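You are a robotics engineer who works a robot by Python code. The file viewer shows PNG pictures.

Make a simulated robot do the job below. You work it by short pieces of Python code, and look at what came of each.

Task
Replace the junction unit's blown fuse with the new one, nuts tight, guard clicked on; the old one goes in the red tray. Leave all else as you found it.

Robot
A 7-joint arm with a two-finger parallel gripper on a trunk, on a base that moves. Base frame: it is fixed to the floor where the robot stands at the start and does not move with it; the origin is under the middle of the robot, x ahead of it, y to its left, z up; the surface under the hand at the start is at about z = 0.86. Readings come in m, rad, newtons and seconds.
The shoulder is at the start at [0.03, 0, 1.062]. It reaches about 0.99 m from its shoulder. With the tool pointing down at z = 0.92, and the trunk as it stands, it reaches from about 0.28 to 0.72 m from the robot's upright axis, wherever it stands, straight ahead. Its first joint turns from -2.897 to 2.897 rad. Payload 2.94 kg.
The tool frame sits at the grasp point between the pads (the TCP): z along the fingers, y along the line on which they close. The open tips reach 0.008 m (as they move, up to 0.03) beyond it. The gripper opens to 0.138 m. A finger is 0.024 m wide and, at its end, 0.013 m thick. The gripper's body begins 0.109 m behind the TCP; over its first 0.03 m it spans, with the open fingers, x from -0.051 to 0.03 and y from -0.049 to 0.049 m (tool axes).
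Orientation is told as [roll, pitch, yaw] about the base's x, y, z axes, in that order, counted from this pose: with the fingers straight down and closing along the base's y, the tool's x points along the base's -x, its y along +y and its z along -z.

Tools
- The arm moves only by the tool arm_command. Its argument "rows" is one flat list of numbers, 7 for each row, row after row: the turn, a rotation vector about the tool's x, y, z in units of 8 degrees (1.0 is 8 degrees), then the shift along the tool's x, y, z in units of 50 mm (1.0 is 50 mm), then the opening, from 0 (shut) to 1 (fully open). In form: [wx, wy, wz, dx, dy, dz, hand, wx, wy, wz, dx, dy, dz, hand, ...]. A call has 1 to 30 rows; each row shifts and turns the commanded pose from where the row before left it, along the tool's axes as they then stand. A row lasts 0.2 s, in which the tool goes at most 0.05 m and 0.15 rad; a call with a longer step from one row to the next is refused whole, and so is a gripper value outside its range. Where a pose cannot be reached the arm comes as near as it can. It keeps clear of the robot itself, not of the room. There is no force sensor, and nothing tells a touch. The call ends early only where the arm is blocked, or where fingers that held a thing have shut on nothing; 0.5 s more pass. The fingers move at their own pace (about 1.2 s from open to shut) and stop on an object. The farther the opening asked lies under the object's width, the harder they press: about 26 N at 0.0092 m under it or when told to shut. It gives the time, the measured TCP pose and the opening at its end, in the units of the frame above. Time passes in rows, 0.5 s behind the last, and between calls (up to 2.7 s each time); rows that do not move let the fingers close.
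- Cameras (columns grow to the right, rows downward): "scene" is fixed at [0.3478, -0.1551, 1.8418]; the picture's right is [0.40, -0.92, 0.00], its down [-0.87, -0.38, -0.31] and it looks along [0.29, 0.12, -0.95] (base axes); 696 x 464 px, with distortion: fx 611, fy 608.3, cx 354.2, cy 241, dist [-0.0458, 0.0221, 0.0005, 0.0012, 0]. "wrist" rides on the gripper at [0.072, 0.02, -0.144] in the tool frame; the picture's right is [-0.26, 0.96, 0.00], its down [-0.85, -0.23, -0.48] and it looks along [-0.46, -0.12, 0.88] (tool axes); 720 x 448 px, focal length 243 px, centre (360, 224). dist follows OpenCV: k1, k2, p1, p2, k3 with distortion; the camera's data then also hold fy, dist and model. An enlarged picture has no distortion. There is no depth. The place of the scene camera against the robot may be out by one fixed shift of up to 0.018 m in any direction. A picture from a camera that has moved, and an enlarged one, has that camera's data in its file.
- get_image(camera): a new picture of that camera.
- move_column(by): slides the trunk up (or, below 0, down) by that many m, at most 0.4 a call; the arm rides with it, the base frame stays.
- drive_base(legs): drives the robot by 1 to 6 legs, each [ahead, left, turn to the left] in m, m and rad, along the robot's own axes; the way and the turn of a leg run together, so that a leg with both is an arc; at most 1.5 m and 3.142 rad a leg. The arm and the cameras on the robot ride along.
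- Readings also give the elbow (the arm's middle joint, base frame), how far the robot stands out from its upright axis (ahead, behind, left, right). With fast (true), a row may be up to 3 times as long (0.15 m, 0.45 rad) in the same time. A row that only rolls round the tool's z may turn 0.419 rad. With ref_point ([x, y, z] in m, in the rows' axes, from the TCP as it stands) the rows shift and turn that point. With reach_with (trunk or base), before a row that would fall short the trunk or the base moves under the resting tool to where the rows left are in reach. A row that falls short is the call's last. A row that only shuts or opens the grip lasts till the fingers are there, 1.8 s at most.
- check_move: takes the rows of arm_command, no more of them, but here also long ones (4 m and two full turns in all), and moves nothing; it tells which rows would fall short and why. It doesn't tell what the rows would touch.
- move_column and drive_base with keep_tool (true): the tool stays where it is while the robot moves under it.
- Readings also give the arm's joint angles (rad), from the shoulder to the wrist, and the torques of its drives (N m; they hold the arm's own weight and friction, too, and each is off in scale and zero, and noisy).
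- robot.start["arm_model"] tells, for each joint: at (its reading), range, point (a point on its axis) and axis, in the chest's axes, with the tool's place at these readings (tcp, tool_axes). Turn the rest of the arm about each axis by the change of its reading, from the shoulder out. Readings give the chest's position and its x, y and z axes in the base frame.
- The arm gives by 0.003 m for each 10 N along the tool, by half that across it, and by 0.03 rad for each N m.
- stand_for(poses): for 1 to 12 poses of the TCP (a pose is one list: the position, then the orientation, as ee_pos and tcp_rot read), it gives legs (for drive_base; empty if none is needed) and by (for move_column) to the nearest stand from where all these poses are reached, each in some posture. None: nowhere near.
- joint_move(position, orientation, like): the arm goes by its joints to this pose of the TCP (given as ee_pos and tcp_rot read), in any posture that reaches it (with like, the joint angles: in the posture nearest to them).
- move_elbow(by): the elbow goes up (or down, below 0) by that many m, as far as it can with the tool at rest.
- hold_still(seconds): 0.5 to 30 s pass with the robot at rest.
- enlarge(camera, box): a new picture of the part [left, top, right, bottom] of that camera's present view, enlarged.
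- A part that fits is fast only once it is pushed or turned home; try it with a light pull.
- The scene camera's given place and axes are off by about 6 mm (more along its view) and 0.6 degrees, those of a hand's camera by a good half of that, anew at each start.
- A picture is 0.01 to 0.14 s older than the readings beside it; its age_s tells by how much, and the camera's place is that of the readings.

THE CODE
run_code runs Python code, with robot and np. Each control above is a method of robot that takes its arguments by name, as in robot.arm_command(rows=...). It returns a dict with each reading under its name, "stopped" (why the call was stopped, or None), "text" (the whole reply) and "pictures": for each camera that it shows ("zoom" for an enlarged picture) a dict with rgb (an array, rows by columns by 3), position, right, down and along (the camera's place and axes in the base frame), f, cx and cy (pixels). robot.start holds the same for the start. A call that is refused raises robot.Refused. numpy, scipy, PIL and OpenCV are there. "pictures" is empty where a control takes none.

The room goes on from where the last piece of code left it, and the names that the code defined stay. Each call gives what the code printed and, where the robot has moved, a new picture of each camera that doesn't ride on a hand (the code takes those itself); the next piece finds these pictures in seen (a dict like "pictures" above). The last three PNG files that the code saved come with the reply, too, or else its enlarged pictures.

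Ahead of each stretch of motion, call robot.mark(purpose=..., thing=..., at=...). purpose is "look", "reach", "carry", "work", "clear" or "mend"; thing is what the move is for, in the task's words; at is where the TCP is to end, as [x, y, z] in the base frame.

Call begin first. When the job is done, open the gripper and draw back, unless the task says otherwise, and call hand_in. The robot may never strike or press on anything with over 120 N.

Request:
begin()

```text
The code runs in /workdir/runs/start0.
clock: 0.0
ee_pos: [0.4192, -0.0232, 1.0686]
tcp_rot: [0.0, 0.001, 0.001]
width: 0.1382
joint angles: [0.038, 0.038, -0.023, 1.862, 0.002, 1.241, -0.061]
joint torques: [-0.61, -10.46, 0.56, -7.74, 0.04, 0.05, 0.08]
elbow: [0.0776, -0.0034, 1.4195]
trunk travel left (down, up): [-0.283, 0.171]
robot x, y, heading: [-0.0022, -0.0035, 0.0]
stands out: [0.47, 0.283, 0.283, 0.283]
chest position: [0.0006, -0.0, 1.0629]
chest axes: [[1.0, 0.0, 0.0], [0.0, 1.0, 0.0], [0.0, 0.0, 1.0]]
at 0 s; pictures: scene
```

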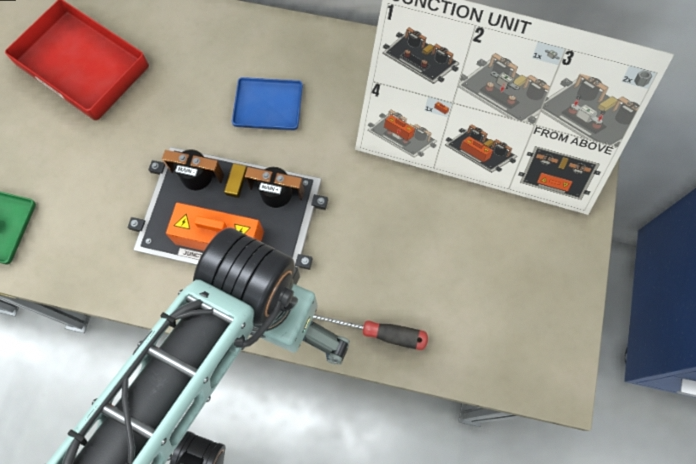

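```python
from PIL import Image
print(robot.start.keys())
print(robot.start['arm_model'])
def save(p,name): Image.fromarray(p['rgb']).save(name)
r=robot.enlarge(camera='scene',box=[350,0,680,220]); save(r['pictures']['zoom'],'a.png')
r=robot.enlarge(camera='scene',box=[120,130,340,290]); save(r['pictures']['zoom'],'b.png')
r=robot.get_image(camera='wrist'); save(r['pictures']['wrist'],'c.png'); print(r['text'])
print({k:v for k,v in r['pictures']['wrist'].items() if k!='rgb'})
```

```text
dict_keys(['stopped', 'text', 'clock', 'ee_pos', 'tcp_rot', 'width', 'joint angles', 'joint torques', 'elbow', 'trunk travel left (down, up)', 'robot x, y, heading', 'stands out', 'chest position', 'chest axes', 'pictures', 'arm_model'])
{'at': [0.0384, 0.03805, -0.02269, 1.86192, 0.00087, 1.24145, -0.06126], 'range': [[-2.86234, 2.86234], [-1.46608, 2.05949], [-2.56563, 2.56563], [0.03491, 2.56563], [-2.86234, 2.86234], [-2.00713, 2.00713], [-3.00197, 3.00197]], 'point': [[0.03, 0.0, -0.14], [0.03, 0.0, 0.0], [0.0341, -0.0002, 0.1079], [0.0778, -0.0026, 0.3584], [0.1947, -0.0098, 0.3546], [0.4194, -0.0236, 0.2776], [0.4194, -0.0236, 0.2076]], 'axis': [[0.0, 0.0, -1.0], [0.0384, 0.9993, 0.0], [0.0381, -0.0015, 0.9993], [0.061, 0.9981, -0.0009], [0.9445, -0.058, -0.3234], [0.0613, 0.9981, 0.0], [0.0, 0.0, -1.0]], 'slides': [False, False, False, False, False, False, False], 'tcp': [0.4194, -0.0236, 0.0056], 'tool_axes': [[-1.0, 0.0001, 0.0], [0.0001, 1.0, 0.0], [0.0, 0.0, -1.0]]}
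taken
{'position': array([ 0.3472, -0.005 ,  1.2116]), 'right': array([2.622e-01, 9.650e-01, 7.000e-04]), 'down': array([ 0.849 , -0.231 ,  0.4753]), 'along': array([ 0.4588, -0.1241, -0.8798]), 'f': 243.1, 'cx': 360.0, 'cy': 224.0, 'age_s': 0.031}
at 0 s; pictures: a.png, b.png, c.png
```

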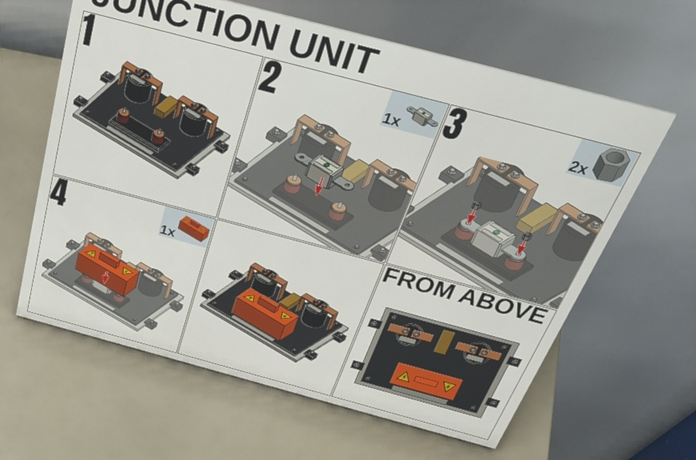

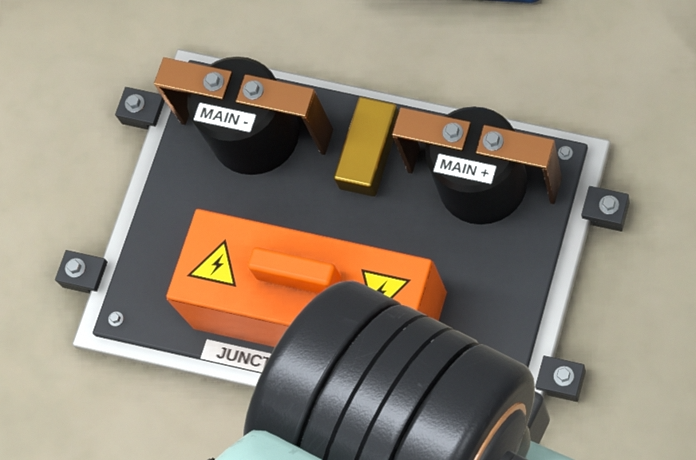

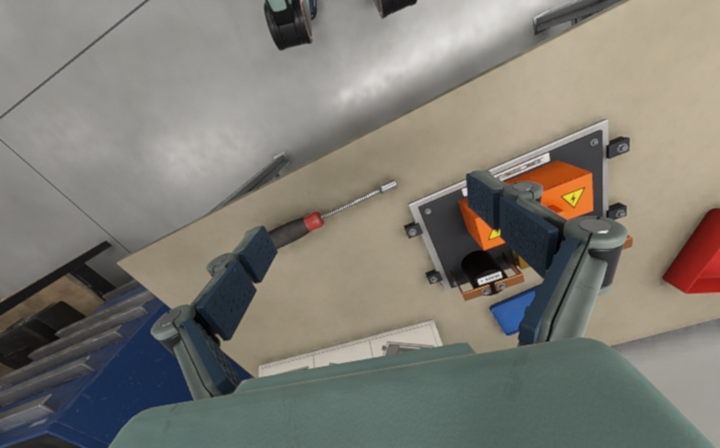

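```python
r=robot.enlarge(camera='scene',box=[455,20,655,153]); save(r['pictures']['zoom'],'a.png')
r=robot.enlarge(camera='scene',box=[0,150,180,270]); save(r['pictures']['zoom'],'b.png')
r=robot.enlarge(camera='wrist',box=[250,160,410,260]); save(r['pictures']['zoom'],'c.png'); print(r['text'])
print({k:v for k,v in r['pictures']['zoom'].items() if k!='rgb'})
print({k:v for k,v in robot.start['pictures']['scene'].items() if k!='rgb'})
```

```text
4.48 times; it has an f, cx and cy of its own
{'position': array([ 0.3472, -0.005 ,  1.2116]), 'right': array([2.622e-01, 9.650e-01, 7.000e-04]), 'down': array([ 0.849 , -0.231 ,  0.4753]), 'along': array([ 0.4588, -0.1241, -0.8798]), 'f': 1089.1, 'cx': 494.4, 'cy': 286.7, 'age_s': 0.031}
{'position': array([ 0.3478, -0.1551,  1.8418]), 'right': array([ 0.3991, -0.9169,  0.    ]), 'down': array([-0.8712, -0.3793, -0.3116]), 'along': array([ 0.2857,  0.1244, -0.9502]), 'f': 611.0, 'cx': 354.2, 'cy': 241.0, 'fy': 608.3, 'dist': array([-0.0458,  0.0221,  0.0005,  0.0012,  0.    ]), 'model': 'radial', 'age_s': 0.051}
at 0 s; pictures: a.png, b.png, c.png
```

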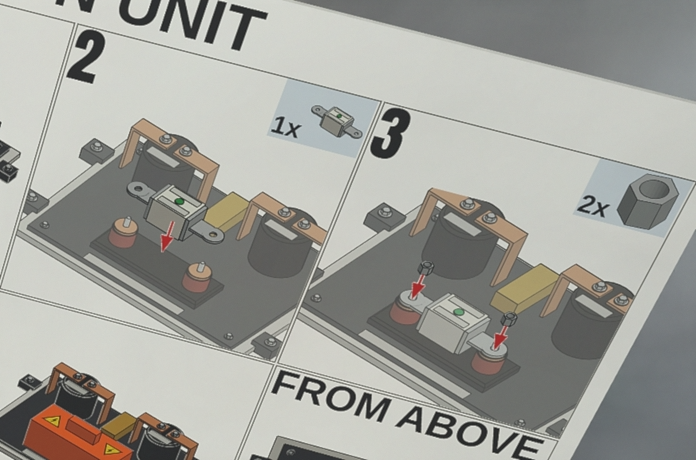

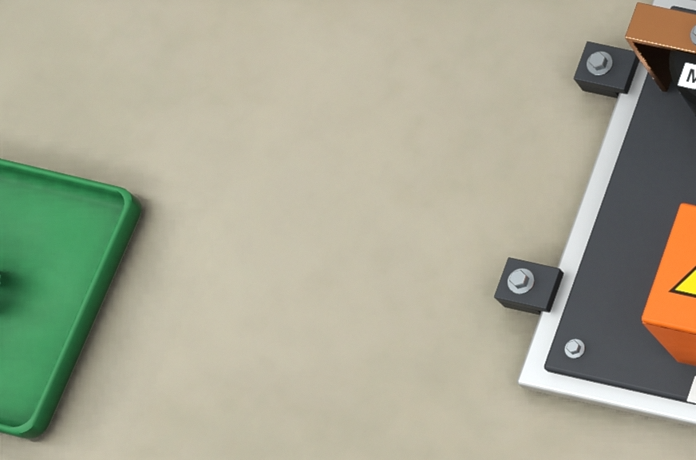

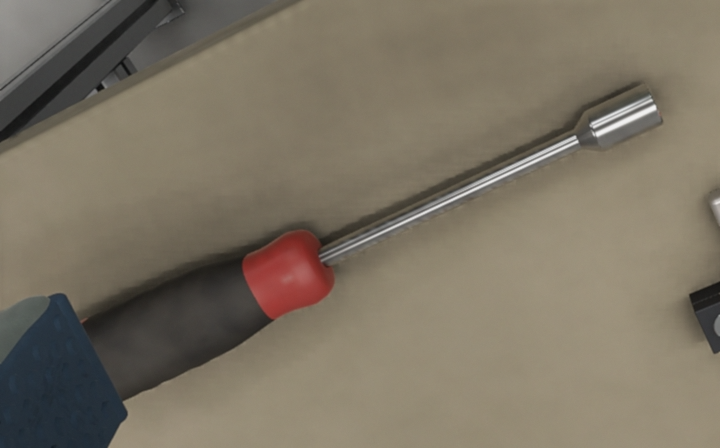

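```python
import cv2
from scipy.spatial.transform import Rotation as Rot
np.set_printoptions(precision=4,suppress=True,linewidth=150)
def ray(p,u,v):
    if 'dist' in p and p['dist'] is not None:
        K=np.array([[p['f'],0,p['cx']],[0,p.get('fy',p['f']),p['cy']],[0,0,1.]])
        x,y=cv2.undistortPoints(np.array([[[u,v]]],float),K,np.array(p['dist'],float))[0,0]
    else:
        x=(u-p['cx'])/p['f']; y=(v-p['cy'])/p.get('fy',p['f'])
    d=np.array(p['along'])+x*np.array(p['right'])+y*np.array(p['down'])
    return np.array(p['position']),d/np.linalg.norm(d)
def onz(p,u,v,z):
    o,d=ray(p,u,v); return o+d*(z-o[2])/d[2]
def proj(p,X):
    d=np.array(X)-p['position']; x=d@p['right']/(d@p['along']); y=d@p['down']/(d@p['along'])
    if 'dist' in p and p['dist'] is not None:
        k1,k2,p1,p2,k3=p['dist']; r2=x*x+y*y; s=1+k1*r2+k2*r2*r2
        x,y=x*s+2*p1*x*y+p2*(r2+2*x*x), y*s+p1*(r2+2*y*y)+2*p2*x*y
    return np.array([p['cx']+p['f']*x,p['cy']+p.get('fy',p['f'])*y])
def tri(*obs):
    A=np.zeros((3,3));b=np.zeros(3);R=[]
    for p,u,v in obs:
        o,d=ray(p,u,v);M=np.eye(3)-np.outer(d,d);A+=M;b+=M@o;R.append((o,M))
    X=np.linalg.solve(A,b)
    return X,[round(float(np.linalg.norm(M@(X-o))),4) for o,M in R]
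def zoom(cam,box,name=None):
    p=robot.enlarge(camera=cam,box=[int(round(b)) for b in box])['pictures']['zoom']
    if name: save(p,name)
    return p
def pic(cam,name=None):
    p=robot.get_image(camera=cam)['pictures'][cam]
    if name: save(p,name)
    return p
S0=robot.start['pictures']['scene']; W0=pic('wrist')
for n,(u,v,z) in dict(red=(77,58,.87),blue=(267,103,.865),green=(0,226,.87),guard=(213,220,.92),hend=(427,341,.875),hfront=(365,328,.875),tabFR=(591,430,.86),tabFL=(0,297,.86),cardL=(356,150,.86),cardR=(589,214,.86)).items():
    print(n,onz(S0,u,v,z))
Zs=zoom('scene',[120,130,340,290],'a.png')
Zw=zoom('wrist',[390,110,650,310],'b.png')
Zs2=zoom('scene',[300,280,450,380],'c.png')
```

```text
red [0.7658 0.5973 0.87  ]
blue [0.8221 0.2251 0.865 ]
green [0.4228 0.5398 0.87  ]
guard [0.567  0.1885 0.92  ]
hend [ 0.5311 -0.2008  0.875 ]
hfront [ 0.5111 -0.1027  0.875 ]
tabFR [ 0.5058 -0.4856  0.86  ]
tabFL [0.3172 0.4755 0.86  ]
cardL [0.8013 0.0389 0.86  ]
cardR [ 0.8499 -0.3782  0.86  ]
at 0 s; pictures: a.png, b.png, c.png
```

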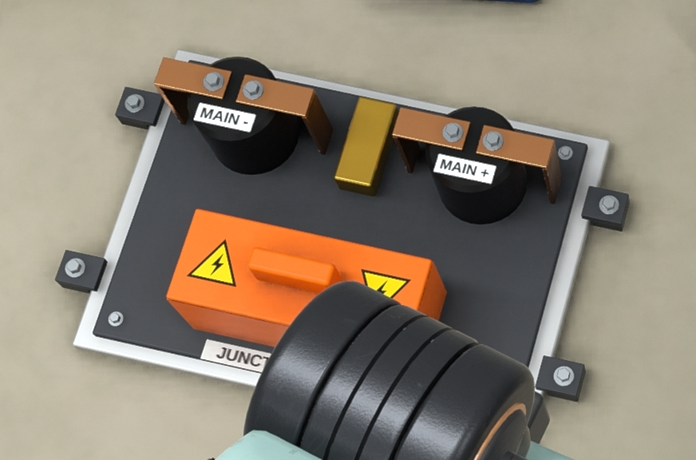

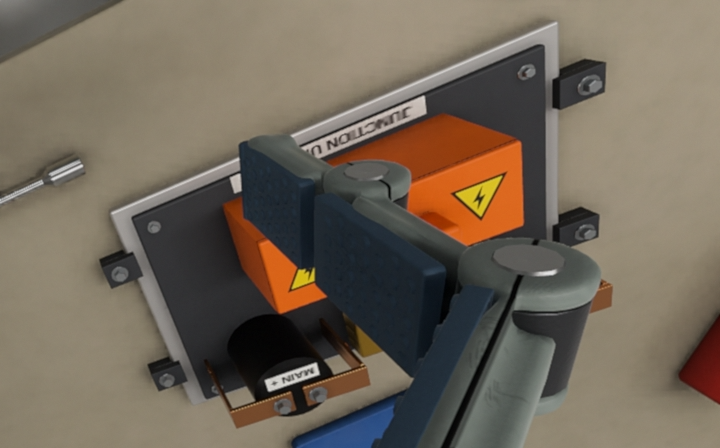

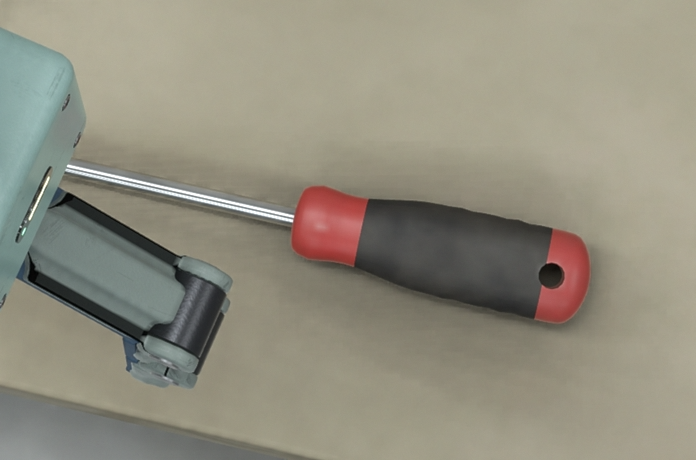

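```python
pairs=dict(clLF=((74,267),(589,85)),clLB=((134,102),(586,233)),clRF=((563,375),(119,273)),clRB=((609,204),(166,380)),pbFL=((116,319),(527,72)),mp1=((452,131),(318,393)),mp2=((492,140),(283,405)),gLF=((166,296),(521,141)),gLB=((195,209),(524,229)),gRB=((432,260),(281,311)),plFL=((74,346),(557,22)))
for n,(a,b) in pairs.items(): print(n,*tri((Zs,*a),(Zw,*b)))
Zw2=zoom('wrist',[250,160,410,260])
print('shaft root',tri((Zs2,294,215),(Zw2,326,257)))
for z in (.93,.94,.95):
  print(z,[onz(Zs,*q,z) for q in [(255,247),(338,265),(331,286),(249,268)]])
```

```text
clLF [0.5205 0.3439 0.8459] [0.0049, 0.0049]
clLB [0.6325 0.3621 0.8507] [0.0034, 0.0034]
clRF [0.5801 0.0329 0.8445] [0.0057, 0.0057]
clRB [0.6893 0.0526 0.853 ] [0.0044, 0.0044]
pbFL [0.5017 0.3047 0.8442] [0.005, 0.005]
mp1 [0.6761 0.1472 0.9092] [0.0015, 0.0015]
mp2 [0.6795 0.122  0.9111] [0.002, 0.002]
gLF [0.5171 0.2582 0.9031] [0.004, 0.004]
gLB [0.5706 0.2636 0.9117] [0.0018, 0.0018]
gRB [0.601  0.1254 0.9014] [0.0006, 0.0006]
plFL [0.4763 0.3209 0.8404] [0.0056, 0.0056]
shaft root (array([ 0.5065, -0.1037,  0.8669]), [0.008, 0.008])
0.93 [array([0.5606, 0.212 , 0.93  ]), array([0.5696, 0.1644, 0.93  ]), array([0.557 , 0.1622, 0.93  ]), array([0.5482, 0.2092, 0.93  ])]
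0.94 [array([0.5582, 0.208 , 0.94  ]), array([0.5672, 0.1609, 0.94  ]), array([0.5547, 0.1587, 0.94  ]), array([0.546 , 0.2052, 0.94  ])]
0.95 [array([0.5559, 0.204 , 0.95  ]), array([0.5647, 0.1573, 0.95  ]), array([0.5524, 0.1553, 0.95  ]), array([0.5438, 0.2012, 0.95  ])]
at 0 s; pictures: 012_zoom.png
```

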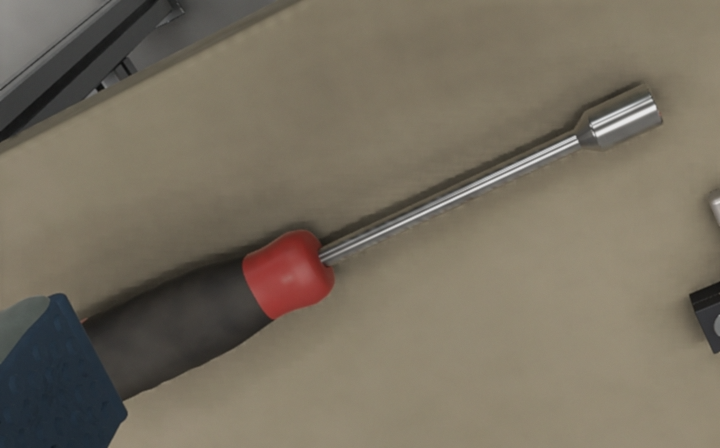

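```python
yw=np.radians(100.5)
G=[0.56,0.19,0.93,0,0,yw];B=[0.81,0.225,0.89,0,0,yw];Rd=[0.76,0.58,0.92,0,0,yw];Gr=[0.42,0.58,0.89,0,0,yw]
for n,ps in dict(G=[G],GGr=[G,Gr],GB=[G,B],R=[Rd],all=[G,B,Rd,Gr]).items():
    r=robot.stand_for(poses=ps); print(n,r['text'])
zoom('wrist',[130,140,650,448],'a.png')
zoom('scene',[0,0,320,140],'b.png')
zoom('scene',[0,260,300,464],'c.png')
```

```text
G legs: []
by: 0.1
GGr legs: [[0.075, 0.15, 0.0]]
by: 0.0
GB legs: [[0.225, 0.075, 0.0]]
by: 0.1
R legs: [[0.3, 0.375, 0.0]]
by: -0.2
all legs: [[0.3, 0.375, 0.0]]
by: -0.2
at 0 s; pictures: scene, a.png, b.png, c.png
```

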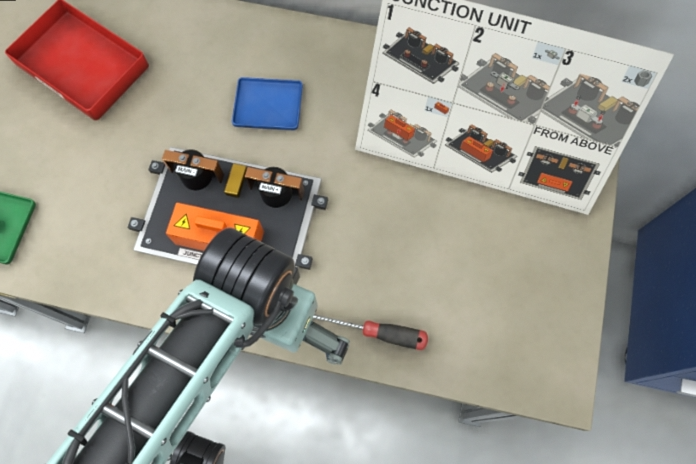

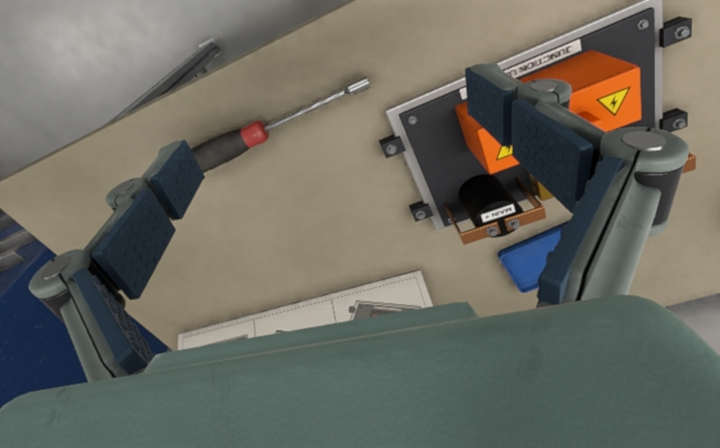

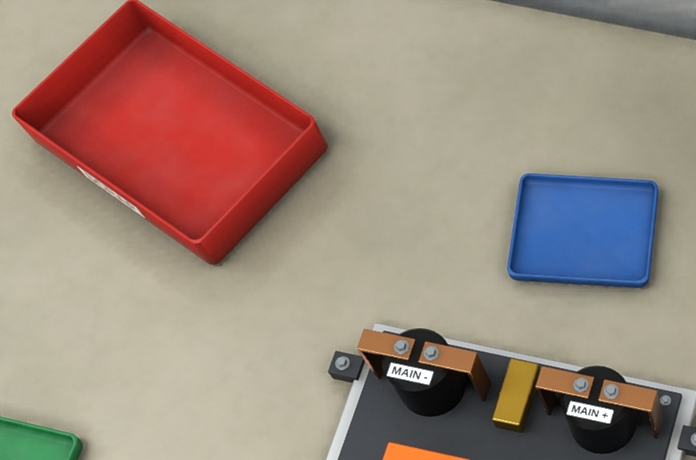

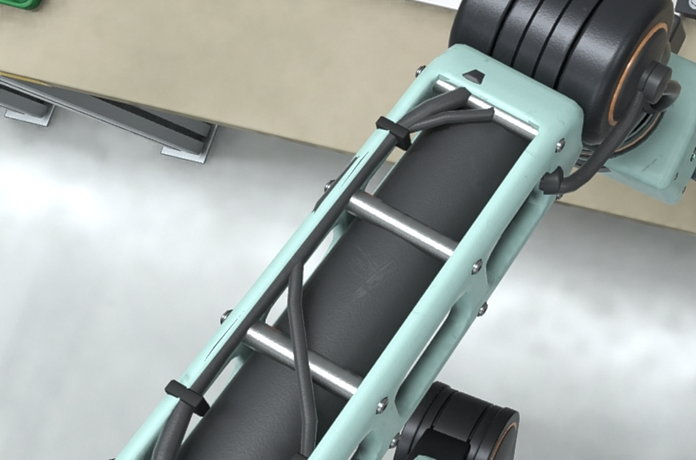

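```python
th=np.radians(10.7); T=np.array([[np.cos(th),np.sin(th),0],[-np.sin(th),np.cos(th),0],[0,0,1]])
for n,(u,v,z) in dict(footL=(84,331,0),footL2=(17,316,0),footR=(463,423,0),wheel=(200,450,.1),e1=(591,430,.85),e2=(0,295,.85),cab=(626,381,.9)).items():
    X=onz(S0,u,v,z); print(n,X,T@X)
for n,(u,v,z) in dict(footL=(535,22,0),footR=(285,155,0),wheel=(287,25,.1),wheel2=(395,5,.1),e1=(118,262,.85),e2=(610,8,.85)).items():
    X=onz(W0,u,v,z); print(n,X,T@X)
R0=np.diag([-1.,1,-1])
def Rof(rpy): return Rot.from_euler('xyz',rpy).as_matrix()@R0
def Ryaw(deg): return Rof([0,0,np.radians(deg)])
def row(p0,Ra,p1,Rb,h):
    return list(Rot.from_matrix(Ra.T@Rb).as_rotvec()/np.radians(8))+list(Ra.T@(np.array(p1)-p0)/0.05)+[float(h)]
p0=np.array(robot.start['ee_pos']);Ra=Rof(robot.start['tcp_rot'])
for d in (.66,.69,.72,.75,.78):
  for z in (.89,1.0):
    print(d,z,robot.check_move(rows=row(p0,Ra,[d,0,z],Ryaw(90),1))['text'].replace('\n',' | ')[:300])
```

```text
footL [0.3057 0.7274 0.    ] [0.4354 0.658  0.    ]
footL2 [0.261  0.9446 0.    ] [0.4319 0.8797 0.    ]
footR [ 0.5158 -0.4259  0.    ] [ 0.4278 -0.5142  0.    ]
wheel [0.1543 0.2178 0.1   ] [0.192  0.1854 0.1   ]
e1 [ 0.5074 -0.4889  0.85  ] [ 0.4078 -0.5746  0.85  ]
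e2 [0.3198 0.4838 0.85  ] [0.404  0.4161 0.85  ]
cab [ 0.5896 -0.5004  0.9   ] [ 0.4864 -0.6012  0.9   ]
footL [0.2921 0.72   0.    ] [0.4207 0.6533 0.    ]
footR [ 0.5107 -0.4303  0.    ] [ 0.4219 -0.5176  0.    ]
wheel [ 0.0714 -0.2019  0.1   ] [ 0.0326 -0.2116  0.1   ]
wheel2 [0.1192 0.1845 0.1   ] [0.1514 0.1591 0.1   ]
e1 [ 0.4954 -0.5077  0.85  ] [ 0.3926 -0.5909  0.85  ]
e2 [0.34   0.2933 0.85  ] [0.3885 0.2251 0.85  ]
0.66 0.89 every row is in reach
0.66 1.0 every row is in reach
0.69 0.89 every row is in reach
0.69 1.0 every row is in reach
0.72 0.89 every row is in reach
0.72 1.0 would fall short: row 1 (row 1: the arm is stretched; short by 0.008 m and 0.035 rad; the last pose is in reach with the trunk moved by 0.05 m; with reach_with the robot looks for a place from which the rows are in reach)
0.75 0.89 would fall short: row 1 (row 1: the arm is stretched; short by 0.017 m and 0.07 rad; no clear posture reaches the last pose from here; it does with the base 0.1 m ahead and 0.0 to the left; it does with the tool turned by [0.0, -0.262, 0.0] rad about the base axes; with reach_with the robot looks fo
0.75 1.0 would fall short: row 1 (row 1: the arm is stretched; short by 0.042 m and 0.192 rad; no clear posture reaches the last pose from here; it does with the base 0.1 m ahead and 0.0 to the left; it does with the tool turned by [0.0, -0.524, 0.0] rad about the base axes; with reach_with the robot looks f
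0.78 0.89 would fall short: row 1 (row 1: the arm is stretched; short by 0.053 m and 0.192 rad; no clear posture reaches the last pose from here; it does with the base 0.1 m ahead and 0.0 to the left; it does with the tool turned by [0.0, -0.524, 0.0] rad about the base axes; with reach_with the robot looks f
0.78 1.0 would fall short: row 1 (row 1: the arm is stretched; short by 0.073 m and 0.297 rad; no clear posture reaches the last pose from here; it does with the base 0.1 m ahead and 0.0 to the left and the trunk moved by 0.15; it does with the tool turned by [0.0, -0.524, 0.0] rad about the base axes; with
at 0 s; pictures: scene
```

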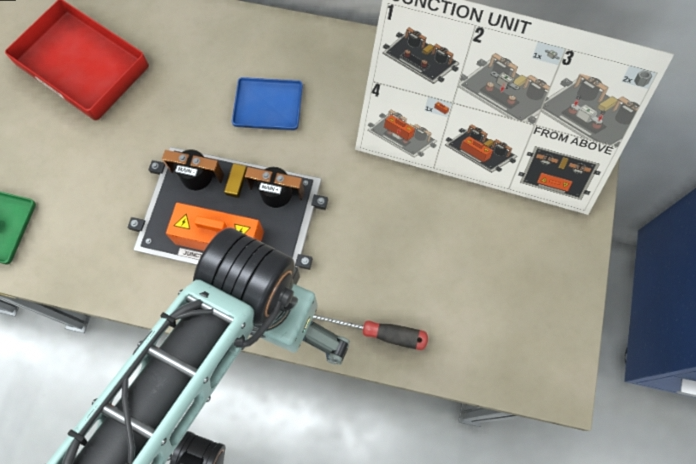

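```python
robot.mark(purpose='reach',thing='guard',at=[0.56,0.19,0.935])
r=robot.drive_base(legs=[[0.10,0.29,0]]); print(r['text'])
last=r
W1=pic('wrist','a.png'); W1['tcp']=(np.array(r['ee_pos']),Rof(r['tcp_rot']))
print({k:v for k,v in W1.items() if k!='rgb'})
```

```text
clock: 3.1
ee_pos: [0.5196, 0.2625, 1.0688]
tcp_rot: [0.0, 0.0, 0.005]
width: 0.1382
joint angles: [0.038, 0.038, -0.023, 1.862, 0.0, 1.241, -0.061]
joint torques: [-0.58, -10.41, 0.27, -7.55, 0.15, -0.02, 0.02]
elbow: [0.1777, 0.2806, 1.4219]
trunk travel left (down, up): [-0.283, 0.171]
robot x, y, heading: [0.0983, 0.2851, 0.004]
stands out: [0.47, 0.283, 0.283, 0.283]
chest position: [0.1003, 0.2849, 1.0614]
chest axes: [[1.0, 0.0032, 0.0001], [-0.0032, 1.0, 0.0002], [-0.0001, -0.0002, 1.0]]
{'position': array([0.4461, 0.2807, 1.2114]), 'right': array([ 0.2575,  0.9663, -0.0006]), 'down': array([ 0.8502, -0.2262,  0.4755]), 'along': array([ 0.4592, -0.1229, -0.8797]), 'f': 243.1, 'cx': 360.0, 'cy': 224.0, 'age_s': 0.029, 'tcp': (array([0.5196, 0.2625, 1.0688]), array([[-1.   , -0.005,  0.   ],
       [-0.005,  1.   ,  0.   ],
       [ 0.   ,  0.   , -1.   ]]))}
at 3 s; pictures: scene, a.png
```

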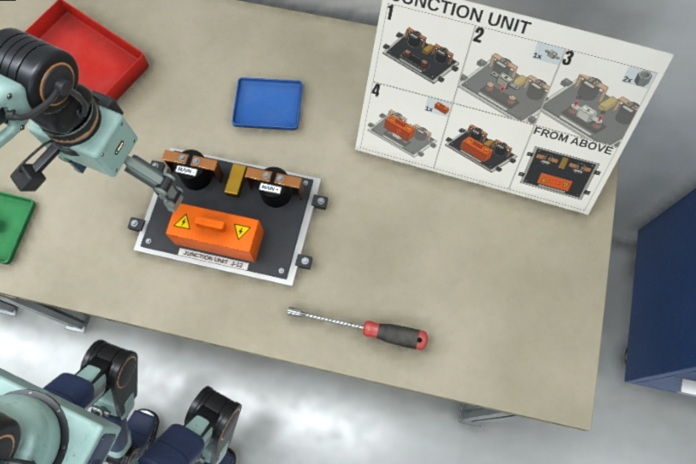

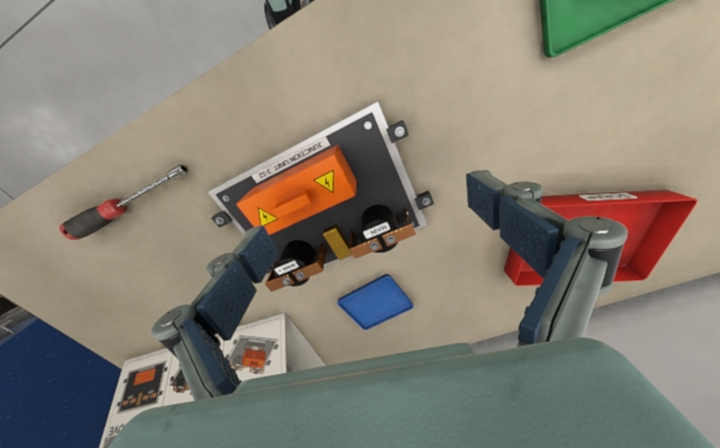

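```python
Zw1=zoom('wrist',[170,95,480,295],'a.png')
Zw1g=zoom('wrist',[225,140,375,240],'b.png')
Zs1=zoom('scene',[120,140,340,290],'c.png')
```

```text
at 3 s; pictures: a.png, b.png, c.png
```

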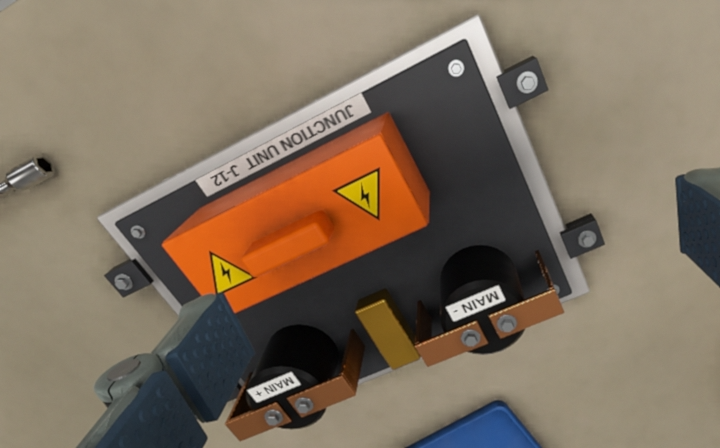

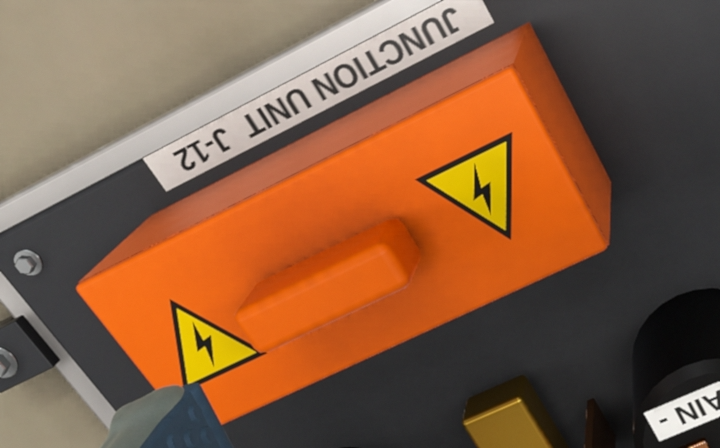

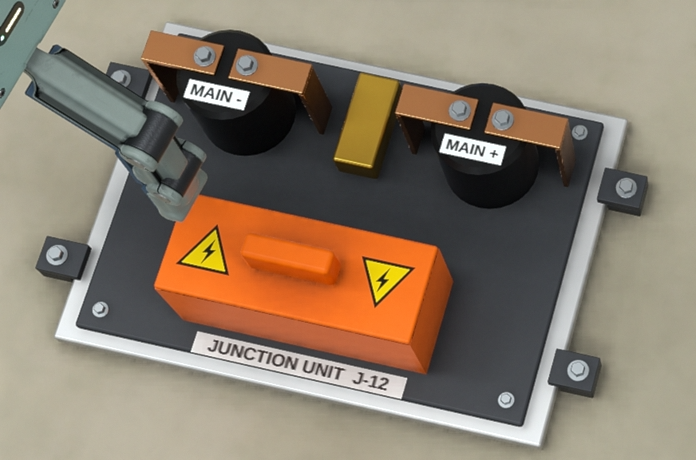

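```python
w1=dict(clLF=(Zw1,527,82),clLB=(Zw1,586,238),clRF=(Zw1,123,281),pbFL=(Zw1,456,68),mp1=(Zw1,304,405),mp2=(Zw1,274,417),gLF=(Zw1g,514,67),gLB=(Zw1g,607,246),plFL=(Zw1,478,15))
for n,o in w1.items():
    X,e=tri(o,(Zw,*pairs[n][1])); print(n,X,e,T@X)
for a,b in [((418,181),(452,194)),((512,134),(507,172)),((511,238),(482,219))]:
    X,e=tri((Zw1g,*a),(Zw,*b)); print(X,e,T@X)
```

```text
clLF [0.5027 0.3188 0.8753] [0.0002, 0.0002] [0.5532 0.2199 0.8753]
clLB [0.6096 0.3386 0.8763] [0.0006, 0.0006] [0.6619 0.2196 0.8763]
clRF [0.558  0.0245 0.8768] [0.0005, 0.0005] [ 0.5528 -0.0795  0.8768]
pbFL [0.4845 0.2807 0.8761] [0.0002, 0.0002] [0.5282 0.1859 0.8761]
mp1 [0.6521 0.1342 0.9323] [0.0008, 0.0008] [0.6656 0.0108 0.9323]
mp2 [0.6567 0.1111 0.9324] [0.0006, 0.0006] [ 0.6659 -0.0128  0.9324]
gLF [0.4987 0.2364 0.9319] [0.0001, 0.0001] [0.5339 0.1397 0.9319]
gLB [0.5522 0.246  0.933 ] [0.0014, 0.0014] [0.5883 0.1392 0.933 ]
plFL [0.4618 0.2994 0.8681] [0.0003, 0.0003] [0.5093 0.2084 0.8681]
[0.5199 0.2033 0.9341] [0.0001, 0.0001] [0.5486 0.1033 0.9341]
[0.5145 0.231  0.9332] [0.0, 0.0] [0.5485 0.1314 0.9332]
[0.5414 0.2221 0.9331] [0.0005, 0.0005] [0.5732 0.1177 0.9331]
at 3 s; pictures: none, as the robot has not moved
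```

```python
for z in (.945,.95,.955): print(z,T@onz(Zw1g,324,298,z))
def U(x,y,z): return T.T@np.array([x,y,z])
WMAX=0.138
cur=dict(p=np.array(last['ee_pos']),R=Rof(last['tcp_rot']),h=1.0)
def meas(r): return np.array(r['ee_pos']),Rof(r['tcp_rot'])
def show(r):
    p,R=meas(r); print('t',r['clock'],'U',T@p,'rpy',np.degrees(r['tcp_rot']).round(2),'w',r['width'],'stop',r['stopped'],'\n  q',r['joint angles'],'\n  tq',r['joint torques'])
def plan(way,step=0.035,rstep=0.13,roll=0.38,start=None,ease=True):
    # way: list of (p,R,h); returns list of poses along a smoothed path
    s=start or cur
    P=[np.array(s['p'])]+[np.array(w[0],float) for w in way]; Rs=[s['R']]+[w[1] for w in way]; H=[s['h']]+[w[2] for w in way]
    L=[max(np.linalg.norm(P[i+1]-P[i])/step,Rot.from_matrix(Rs[i].T@Rs[i+1]).magnitude()/rstep,1e-6) for i in range(len(way))]
    C=np.r_[0,np.cumsum(L)]; tot=C[-1]
    n=int(np.ceil(tot+(1 if ease and tot>1 else 0))); w=np.ones(n)
    if ease and n>2: w[0]=w[-1]=0.5
    S=np.cumsum(w)/w.sum()*tot; out=[]
    for t in S:
        i=min(np.searchsorted(C,t-1e-9)-1,len(way)-1); i=max(i,0); a=min(1,(t-C[i])/L[i])
        out.append((P[i]+a*(P[i+1]-P[i]),Rs[i]@Rot.from_rotvec(a*Rot.from_matrix(Rs[i].T@Rs[i+1]).as_rotvec()).as_matrix(),H[i]+a*(H[i+1]-H[i])))
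    return out
def torows(poses):
    p,R=cur['p'],cur['R']; rows=[]
    for q,Q,h in poses:
        rows+=row(p,R,q,Q,np.clip(h,0,1)); p,R=q,Q
    return [float(x) for x in rows]
log=[]
def run(poses,quiet=False,**kw):
    global last
    assert len(poses)<=30,len(poses)
    r=robot.arm_command(rows=torows(poses),**kw); last=r; log.append(r)
    cur.update(p=np.array(poses[-1][0]),R=poses[-1][1],h=poses[-1][2])
    p,R=meas(r)
    if not quiet:
        show(r); print('  err mm',(T@(p-cur['p'])*1000).round(2),'deg',np.degrees(Rot.from_matrix(R@cur['R'].T).as_rotvec()).round(2))
    if r['stopped']: print('STOPPED',r['text'])
    return r
def go(*way,step=0.035,rstep=0.13,**kw): return run(plan(list(way),step,rstep),**kw)
def wz(box,name=None):
    p=zoom('wrist',box,name); p['tcp']=meas(last); return p
def wp(name=None):
    p=pic('wrist',name); p['tcp']=meas(last); return p
def wat(X,half=60,name=None):
    p=pic('wrist'); u,v=proj(p,X); hv=half*448/720
    u=np.clip(u,half,720-half); v=np.clip(v,hv,448-hv)
    return wz([u-half,v-hv,u+half,v+hv],name)
YG=10.7-90
robot.mark(purpose='reach',thing='guard',at=list(U(.561,.070,.968)))
go((U(.561,.070,1.02),Ryaw(YG),0.04/WMAX))
W2=wp('a.png'); Zw2g=wat(U(.561,.07,.95),130,'b.png')
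```

```text
0.945 [0.5634 0.0673 0.945 ]
0.95 [0.5621 0.0697 0.95  ]
0.955 [0.5607 0.072  0.955 ]
t 6.0 U [0.5615 0.0711 1.0201] rpy [ -0.29   0.06 -79.53] w 0.04 stop None 
  q [0.099, 0.169, -0.19, 1.845, 0.033, 1.134, 1.089] 
  tq [-0.69, -11.99, 0.17, -7.4, 0.1, 0.09, 0.13]
  err mm [0.46 1.09 0.1 ] deg [ 0.    0.29 -0.23]
at 6 s; pictures: scene, a.png, b.png
```

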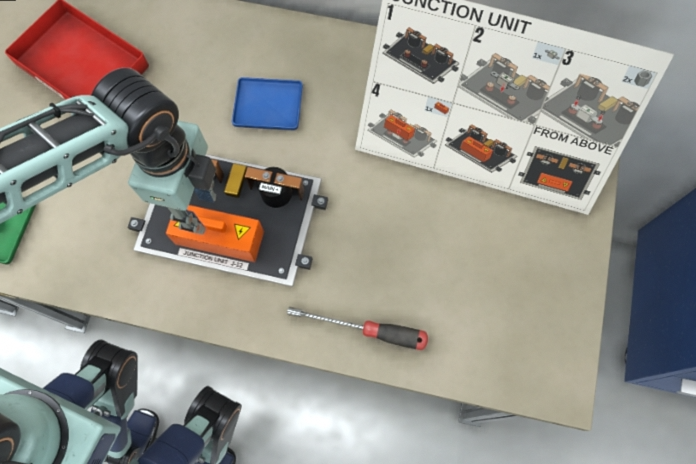

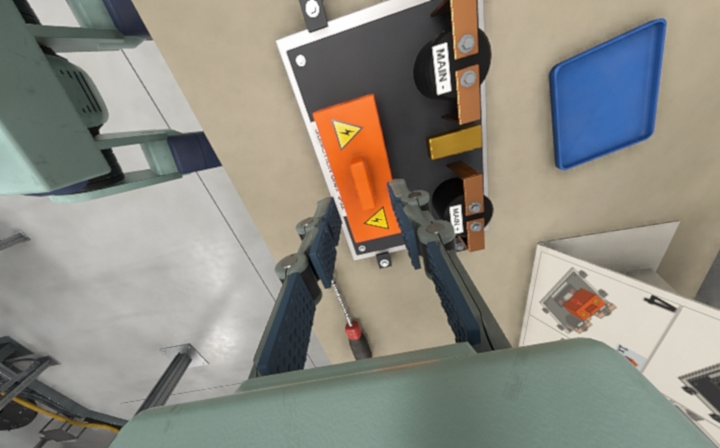

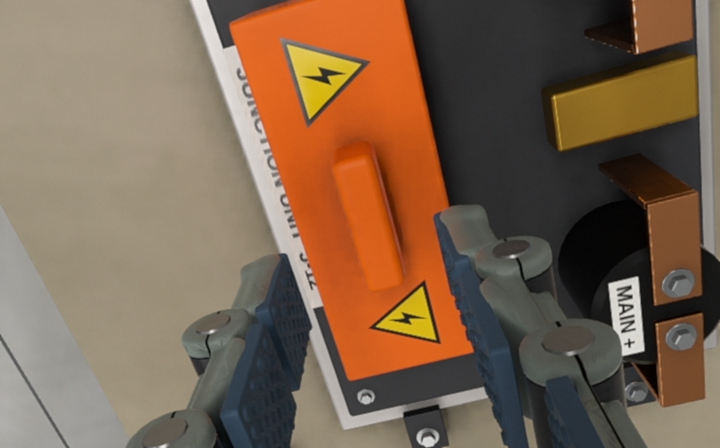

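```python
Zw2a=wz([270,0,500,143],'a.png')
Zw2f=wz([290,170,450,270],'b.png')
for p in (W0,Zw,Zw2): p['tcp']=(np.array(robot.start['ee_pos']),Rof(robot.start['tcp_rot']))
for p in (Zw1,Zw1g): p['tcp']=W1['tcp']
for p in (W0,W1,W2):
    t,R=p['tcp']; print(R.T@(p['position']-t),R.T@p['right'],R.T@p['down'],R.T@p['along'])
```

```text
[ 0.0721  0.0183 -0.1429] [-0.2632  0.9647 -0.001 ] [-0.8483 -0.2318 -0.4761] [-0.4596 -0.1246  0.8793]
[ 0.0734  0.0186 -0.1426] [-0.2623  0.965   0.0006] [-0.8491 -0.2304 -0.4755] [-0.4586 -0.1252  0.8797]
[ 0.0719  0.0199 -0.1447] [-0.2602  0.9656 -0.0008] [-0.8495 -0.2293 -0.4749] [-0.4587 -0.1231  0.8801]
at 6 s; pictures: a.png, b.png
```

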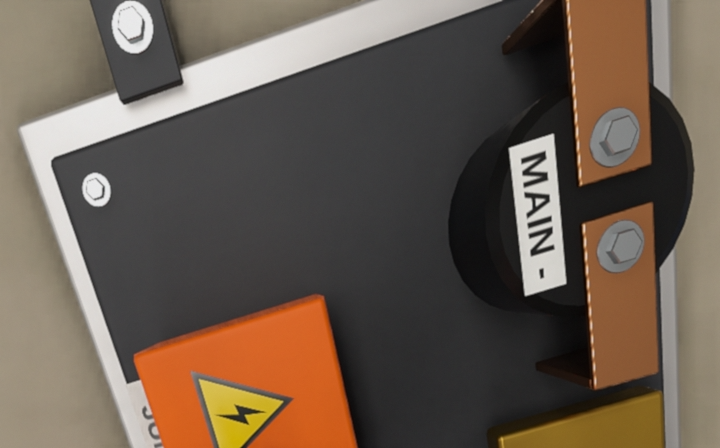

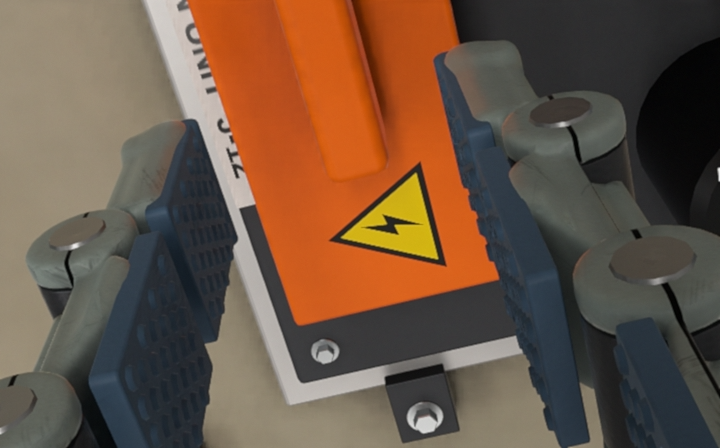

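```python
from scipy.optimize import least_squares
def camrel(p):
    t,R=p['tcp']; return R.T@(p['position']-t), R.T@np.c_[p['right'],p['down'],p['along']]
rel=[camrel(p) for p in (W0,W1,W2)]
c0=np.array([0.072,0.02,-0.144]); C0=Rot.from_matrix([r[1] for r in rel]).mean().as_matrix()
cal=dict(c=c0.copy(),C=C0.copy())
def intool(p,cal_=None):
    k=cal_ or cal; q=dict(p); q.update(position=k['c'],right=k['C'][:,0],down=k['C'][:,1],along=k['C'][:,2]); return q
def onax(p,u,v,ax,val):
    o,d=ray(p,u,v); return o+d*(val-o[ax])/d[ax]
q=intool(Zw2f)
for uv in [(197,120),(435,57),(163,212),(146,236),(107,372),(527,275)]: print(uv,onax(q,*uv,0,0.012))
for uv in [(237,240),(218,338)]: print(uv,onax(q,*uv,0,-0.012))
obs=dict(
 clLF=[(Zw,589,85),(Zw1,527,82),(Zw2a,131,25)],
 clRF=[(Zw,119,273),(Zw1,123,281),(Zw2f,424,419)],
 pbFL=[(Zw,527,72),(Zw1,456,68),(Zw2a,95,189)],
 pbFR=[(Zw,154,228),(Zw1g,27,263),(Zw2f,324,353)],
 mp1=[(Zw,318,393),(Zw1,304,405),(Zw2g,680,284)],
 mp2=[(Zw,283,405),(Zw1,274,417),(Zw2g,682,337)],
 mm1=[(Zw1,507,324),(Zw2a,618,135)],
 mm2=[(Zw1,470,339),(Zw2a,623,244)],
 plFL=[(Zw,557,22),(Zw1,478,15),(Zw2a,19,127)],
 t1=[(Zw,452,194),(Zw1g,418,181),(Zw2g,309,124)],
 t2=[(Zw,507,172),(Zw1g,512,134),(Zw2g,280,39)],
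 t3=[(Zw,482,219),(Zw1g,511,238),(Zw2g,369,62)],
 t4=[(Zw1g,171,300),(Zw2f,330,240)],
 t5=[(Zw1g,263,353),(Zw2f,420,163)],
 t6=[(Zw,289,292),(Zw2f,446,266)],
)
def inworld(p,cal_=None,tcp=None):
    k=cal_ or cal; t,R=tcp or p['tcp']; C=R@k['C']; q=dict(p); q.update(position=t+R@k['c'],right=C[:,0],down=C[:,1],along=C[:,2]); return q
for n,o in obs.items():
    X,e=tri(*[(inworld(p),u,v) for p,u,v in o]); X2,e2=tri(*o); print(n,T@X,e,T@X2,e2)
```

```text
(197, 120) [ 0.012  -0.0163  0.0228]
(435, 57) [0.012  0.0237 0.0237]
(163, 212) [ 0.012  -0.018  -0.0098]
(146, 236) [ 0.012  -0.0196 -0.016 ]
(107, 372) [ 0.012  -0.0195 -0.0472]
(527, 275) [ 0.012   0.0263 -0.0471]
(237, 240) [-0.012  -0.017   0.0246]
(218, 338) [-0.012  -0.018  -0.0062]
clLF [0.5554 0.2219 0.8738] [0.0018, 0.0003, 0.0017] [0.5548 0.221  0.8728] [0.0007, 0.0016, 0.0015]
clRF [ 0.5554 -0.0788  0.8764] [0.0022, 0.0007, 0.0017] [ 0.5548 -0.0807  0.8749] [0.0017, 0.0014, 0.0023]
pbFL [0.5302 0.1874 0.875 ] [0.0019, 0.0001, 0.0019] [0.5296 0.1864 0.8739] [0.0009, 0.0014, 0.0015]
pbFR [ 0.531  -0.0448  0.8774] [0.0016, 0.0005, 0.0013] [ 0.5303 -0.0465  0.876 ] [0.001, 0.0013, 0.0017]
mp1 [0.6676 0.0119 0.9336] [0.0027, 0.0006, 0.0022] [0.6679 0.0101 0.9316] [0.0021, 0.001, 0.0026]
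mp2 [ 0.6675 -0.0116  0.9338] [0.0024, 0.0007, 0.0018] [ 0.6678 -0.0135  0.9318] [0.0018, 0.0009, 0.0023]
mm1 [0.674  0.1542 0.9233] [0.0005, 0.0005] [0.6748 0.1535 0.9193] [0.0009, 0.0009]
mm2 [0.6726 0.1295 0.9261] [0.0003, 0.0003] [0.674  0.1282 0.9209] [0.001, 0.001]
plFL [0.5114 0.2103 0.8663] [0.0019, 0.0004, 0.002] [0.5108 0.2093 0.8655] [0.0008, 0.0017, 0.0017]
t1 [0.5509 0.1043 0.9337] [0.0023, 0.0002, 0.0023] [0.5503 0.103  0.9322] [0.0014, 0.0014, 0.0021]
t2 [0.5503 0.1322 0.9333] [0.0022, 0.0005, 0.0024] [0.5497 0.1311 0.9319] [0.0013, 0.001, 0.0019]
t3 [0.5754 0.1183 0.9333] [0.0029, 0.0005, 0.0027] [0.5749 0.1172 0.9317] [0.0019, 0.0009, 0.0024]
t4 [0.5515 0.021  0.9299] [0.0004, 0.0004] [0.5507 0.017  0.9238] [0.0, 0.0]
t5 [0.5771 0.0347 0.9292] [0.0001, 0.0001] [0.577  0.0307 0.9224] [0.0004, 0.0004]
t6 [0.5758 0.0106 0.9345] [0.0022, 0.0022] [0.5761 0.0091 0.9329] [0.002, 0.002]
at 6 s; pictures: none, as the robot has not moved
```

```python
sym=[((Zw2f,77,232),(Zw2f,561,112)),((Zw2g,164,433),(Zw2f,653,260)),((Zw2f,197,120),(Zw2f,435,57))]
def vkey(p): return tuple(np.round(p['tcp'][0],5))+tuple(np.round(p['tcp'][1][0],4))
VW={}
def BA(obs,verbose=True):
    names=list(obs); keys=sorted({vkey(p) for o in obs.values() for p,_,_ in o}); ki={k:i for i,k in enumerate(keys)}
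    X0=np.array([tri(*[(inworld(p),u,v) for p,u,v in obs[n]])[0] for n in names])
    S0_=np.array([onax(intool(b[0]),b[1],b[2],0,0.012) for a,b in sym])
    nv=len(keys); npnt=len(names)
    def unpack(x):
        k=dict(c=c0+x[:3],C=Rot.from_rotvec(x[3:6]).as_matrix()@C0); V=x[6:6+6*nv].reshape(-1,6); X=x[6+6*nv:6+6*nv+3*npnt].reshape(-1,3); S=x[6+6*nv+3*npnt:].reshape(-1,3); return k,V,X,S
    def f(x):
        k,V,X,S=unpack(x); r=[x[:3]/0.004,x[3:6]/0.006,V[:,:3].ravel()/0.0007,V[:,3:].ravel()/0.0015]
        RV=Rot.from_rotvec(V[:,3:]).as_matrix()
        for j,n in enumerate(names):
            for p,u,v in obs[n]:
                i=ki[vkey(p)]; t,R=p['tcp']; r.append((proj(inworld(p,k,(t+V[i,:3],RV[i]@R)),X[j])-[u,v])/1.3)
        for j,(a,b) in enumerate(sym):
            s=2. if j<2 else 4.
            r.append((proj(intool(a[0],k),S[j]*[1,-1,1])-a[1:])/s); r.append((proj(intool(b[0],k),S[j])-b[1:])/s); r.append([(S[j,0]-0.012)/(0.003 if j!=2 else 0.001)])
        r.append([(S[2,1]-0.02)/0.0004])
        return np.concatenate(r)
    s=least_squares(f,np.r_[np.zeros(6+6*nv),X0.ravel(),S0_.ravel()],x_scale=0.001,loss='soft_l1',f_scale=2)
    k,V,X,S=unpack(s.x); cov=np.linalg.inv(s.jac.T@s.jac); sd=np.sqrt(np.diag(cov))
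    cal.update(k)
    for kk,i in ki.items(): VW[kk]=V[i]
    if verbose:
        print('cost',s.cost,len(s.fun),'dc mm',s.x[:3]*1e3,sd[:3]*1e3,'drot deg',np.degrees(s.x[3:6]),np.degrees(sd[3:6])); print(V*1e3); print(S)
        for j,n in enumerate(names): print(n,T@X[j],(sd[6+6*nv+3*j:][:3]*1e3).round(1))
    return dict(zip(names,X))
def wv(p):
    V=VW.get(vkey(p),np.zeros(6)); t,R=p['tcp']; return inworld(p,None,(t+V[:3],Rot.from_rotvec(V[3:]).as_matrix()@R))
PT=BA(obs)
for z in (.945,.95,.955): print(z,T@onz(wv(Zw1g),324,298,z),T@onz(wv(Zw2g),369,225,z))
```

```text
cost 8.018433468971438 120 dc mm [ 0.6851 -3.7675 -0.0242] [1.126  0.6593 3.9998] drot deg [-0.2093 -0.1921  0.1234] [0.1411 0.1942 0.1525]
[[ 0.2393 -0.072   0.1368  0.093  -0.3198 -0.3378]
 [-0.4155  0.2173 -0.5234  0.492   0.3123 -0.88  ]
 [ 0.1635 -0.1435  0.3659 -0.2247  0.0118  0.8121]]
[[ 0.0125  0.034  -0.0099]
 [ 0.0125  0.0349 -0.0502]
 [ 0.0118  0.0201  0.0241]]
clLF [0.5544 0.2193 0.8772] [0.9 1.1 4.4]
clRF [ 0.5538 -0.0807  0.8772] [0.9 1.  4.4]
pbFL [0.5294 0.1851 0.8779] [0.8 0.9 4.4]
pbFR [ 0.5294 -0.0462  0.8783] [0.8 1.  4.4]
mp1 [0.6664 0.0093 0.9341] [1.  0.9 4.3]
mp2 [ 0.6661 -0.0142  0.9343] [1.  1.  4.3]
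mm1 [0.6673 0.153  0.9333] [1.7 1.  5.4]
mm2 [0.6661 0.1293 0.9357] [1.8 0.9 5.6]
plFL [0.511  0.2079 0.8693] [0.9 1.  4.4]
t1 [0.5496 0.1024 0.9354] [0.7 0.7 4.2]
t2 [0.5491 0.1303 0.9353] [0.7 0.8 4.2]
t3 [0.5741 0.1164 0.9352] [0.7 0.8 4.2]
t4 [0.549  0.023  0.9356] [0.7 1.1 4.4]
t5 [0.5741 0.0363 0.935 ] [0.8 1.1 4.5]
t6 [0.5742 0.0085 0.9355] [0.7 0.8 4.2]
0.945 [0.5644 0.0658 0.945 ] [0.5606 0.0667 0.945 ]
0.95 [0.5631 0.0681 0.95  ] [0.5611 0.0684 0.95  ]
0.955 [0.5617 0.0705 0.955 ] [0.5615 0.0702 0.955 ]
at 6 s; pictures: none, as the robot has not moved
```

```python
GP=U(.5612,.069,.965)
ps=plan([(GP,Ryaw(YG),0.032/WMAX)],step=0.025)
run(ps)
Z3=wz([290,150,450,250],'a.png')
run([(GP,Ryaw(YG),0.0)])
Z4=wz([290,150,450,250],'b.png'); W4=wp('c.png')
```

```text
t 7.2 U [0.5619 0.0693 0.9648] rpy [ -0.29   0.06 -79.47] w 0.0328 stop None 
  q [0.106, 0.239, -0.188, 1.93, 0.052, 0.983, 1.072] 
  tq [-0.69, -13.07, -0.01, -6.8, 0.01, -0.05, -0.01]
  err mm [ 0.73  0.27 -0.2 ] deg [ 0.    0.29 -0.17]
t 8.0 U [0.5609 0.0696 0.9658] rpy [  0.06   0.06 -79.3 ] w 0.0142 stop None 
  q [0.11, 0.234, -0.188, 1.936, 0.056, 0.977, 1.065] 
  tq [-0.92, -12.22, 0.39, -7.75, 0.29, -0.36, 0.06]
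  err mm [-0.33  0.57  0.8 ] deg [ 0.07 -0.05  0.  ]
at 8 s; pictures: scene, a.png, b.png, c.png
```

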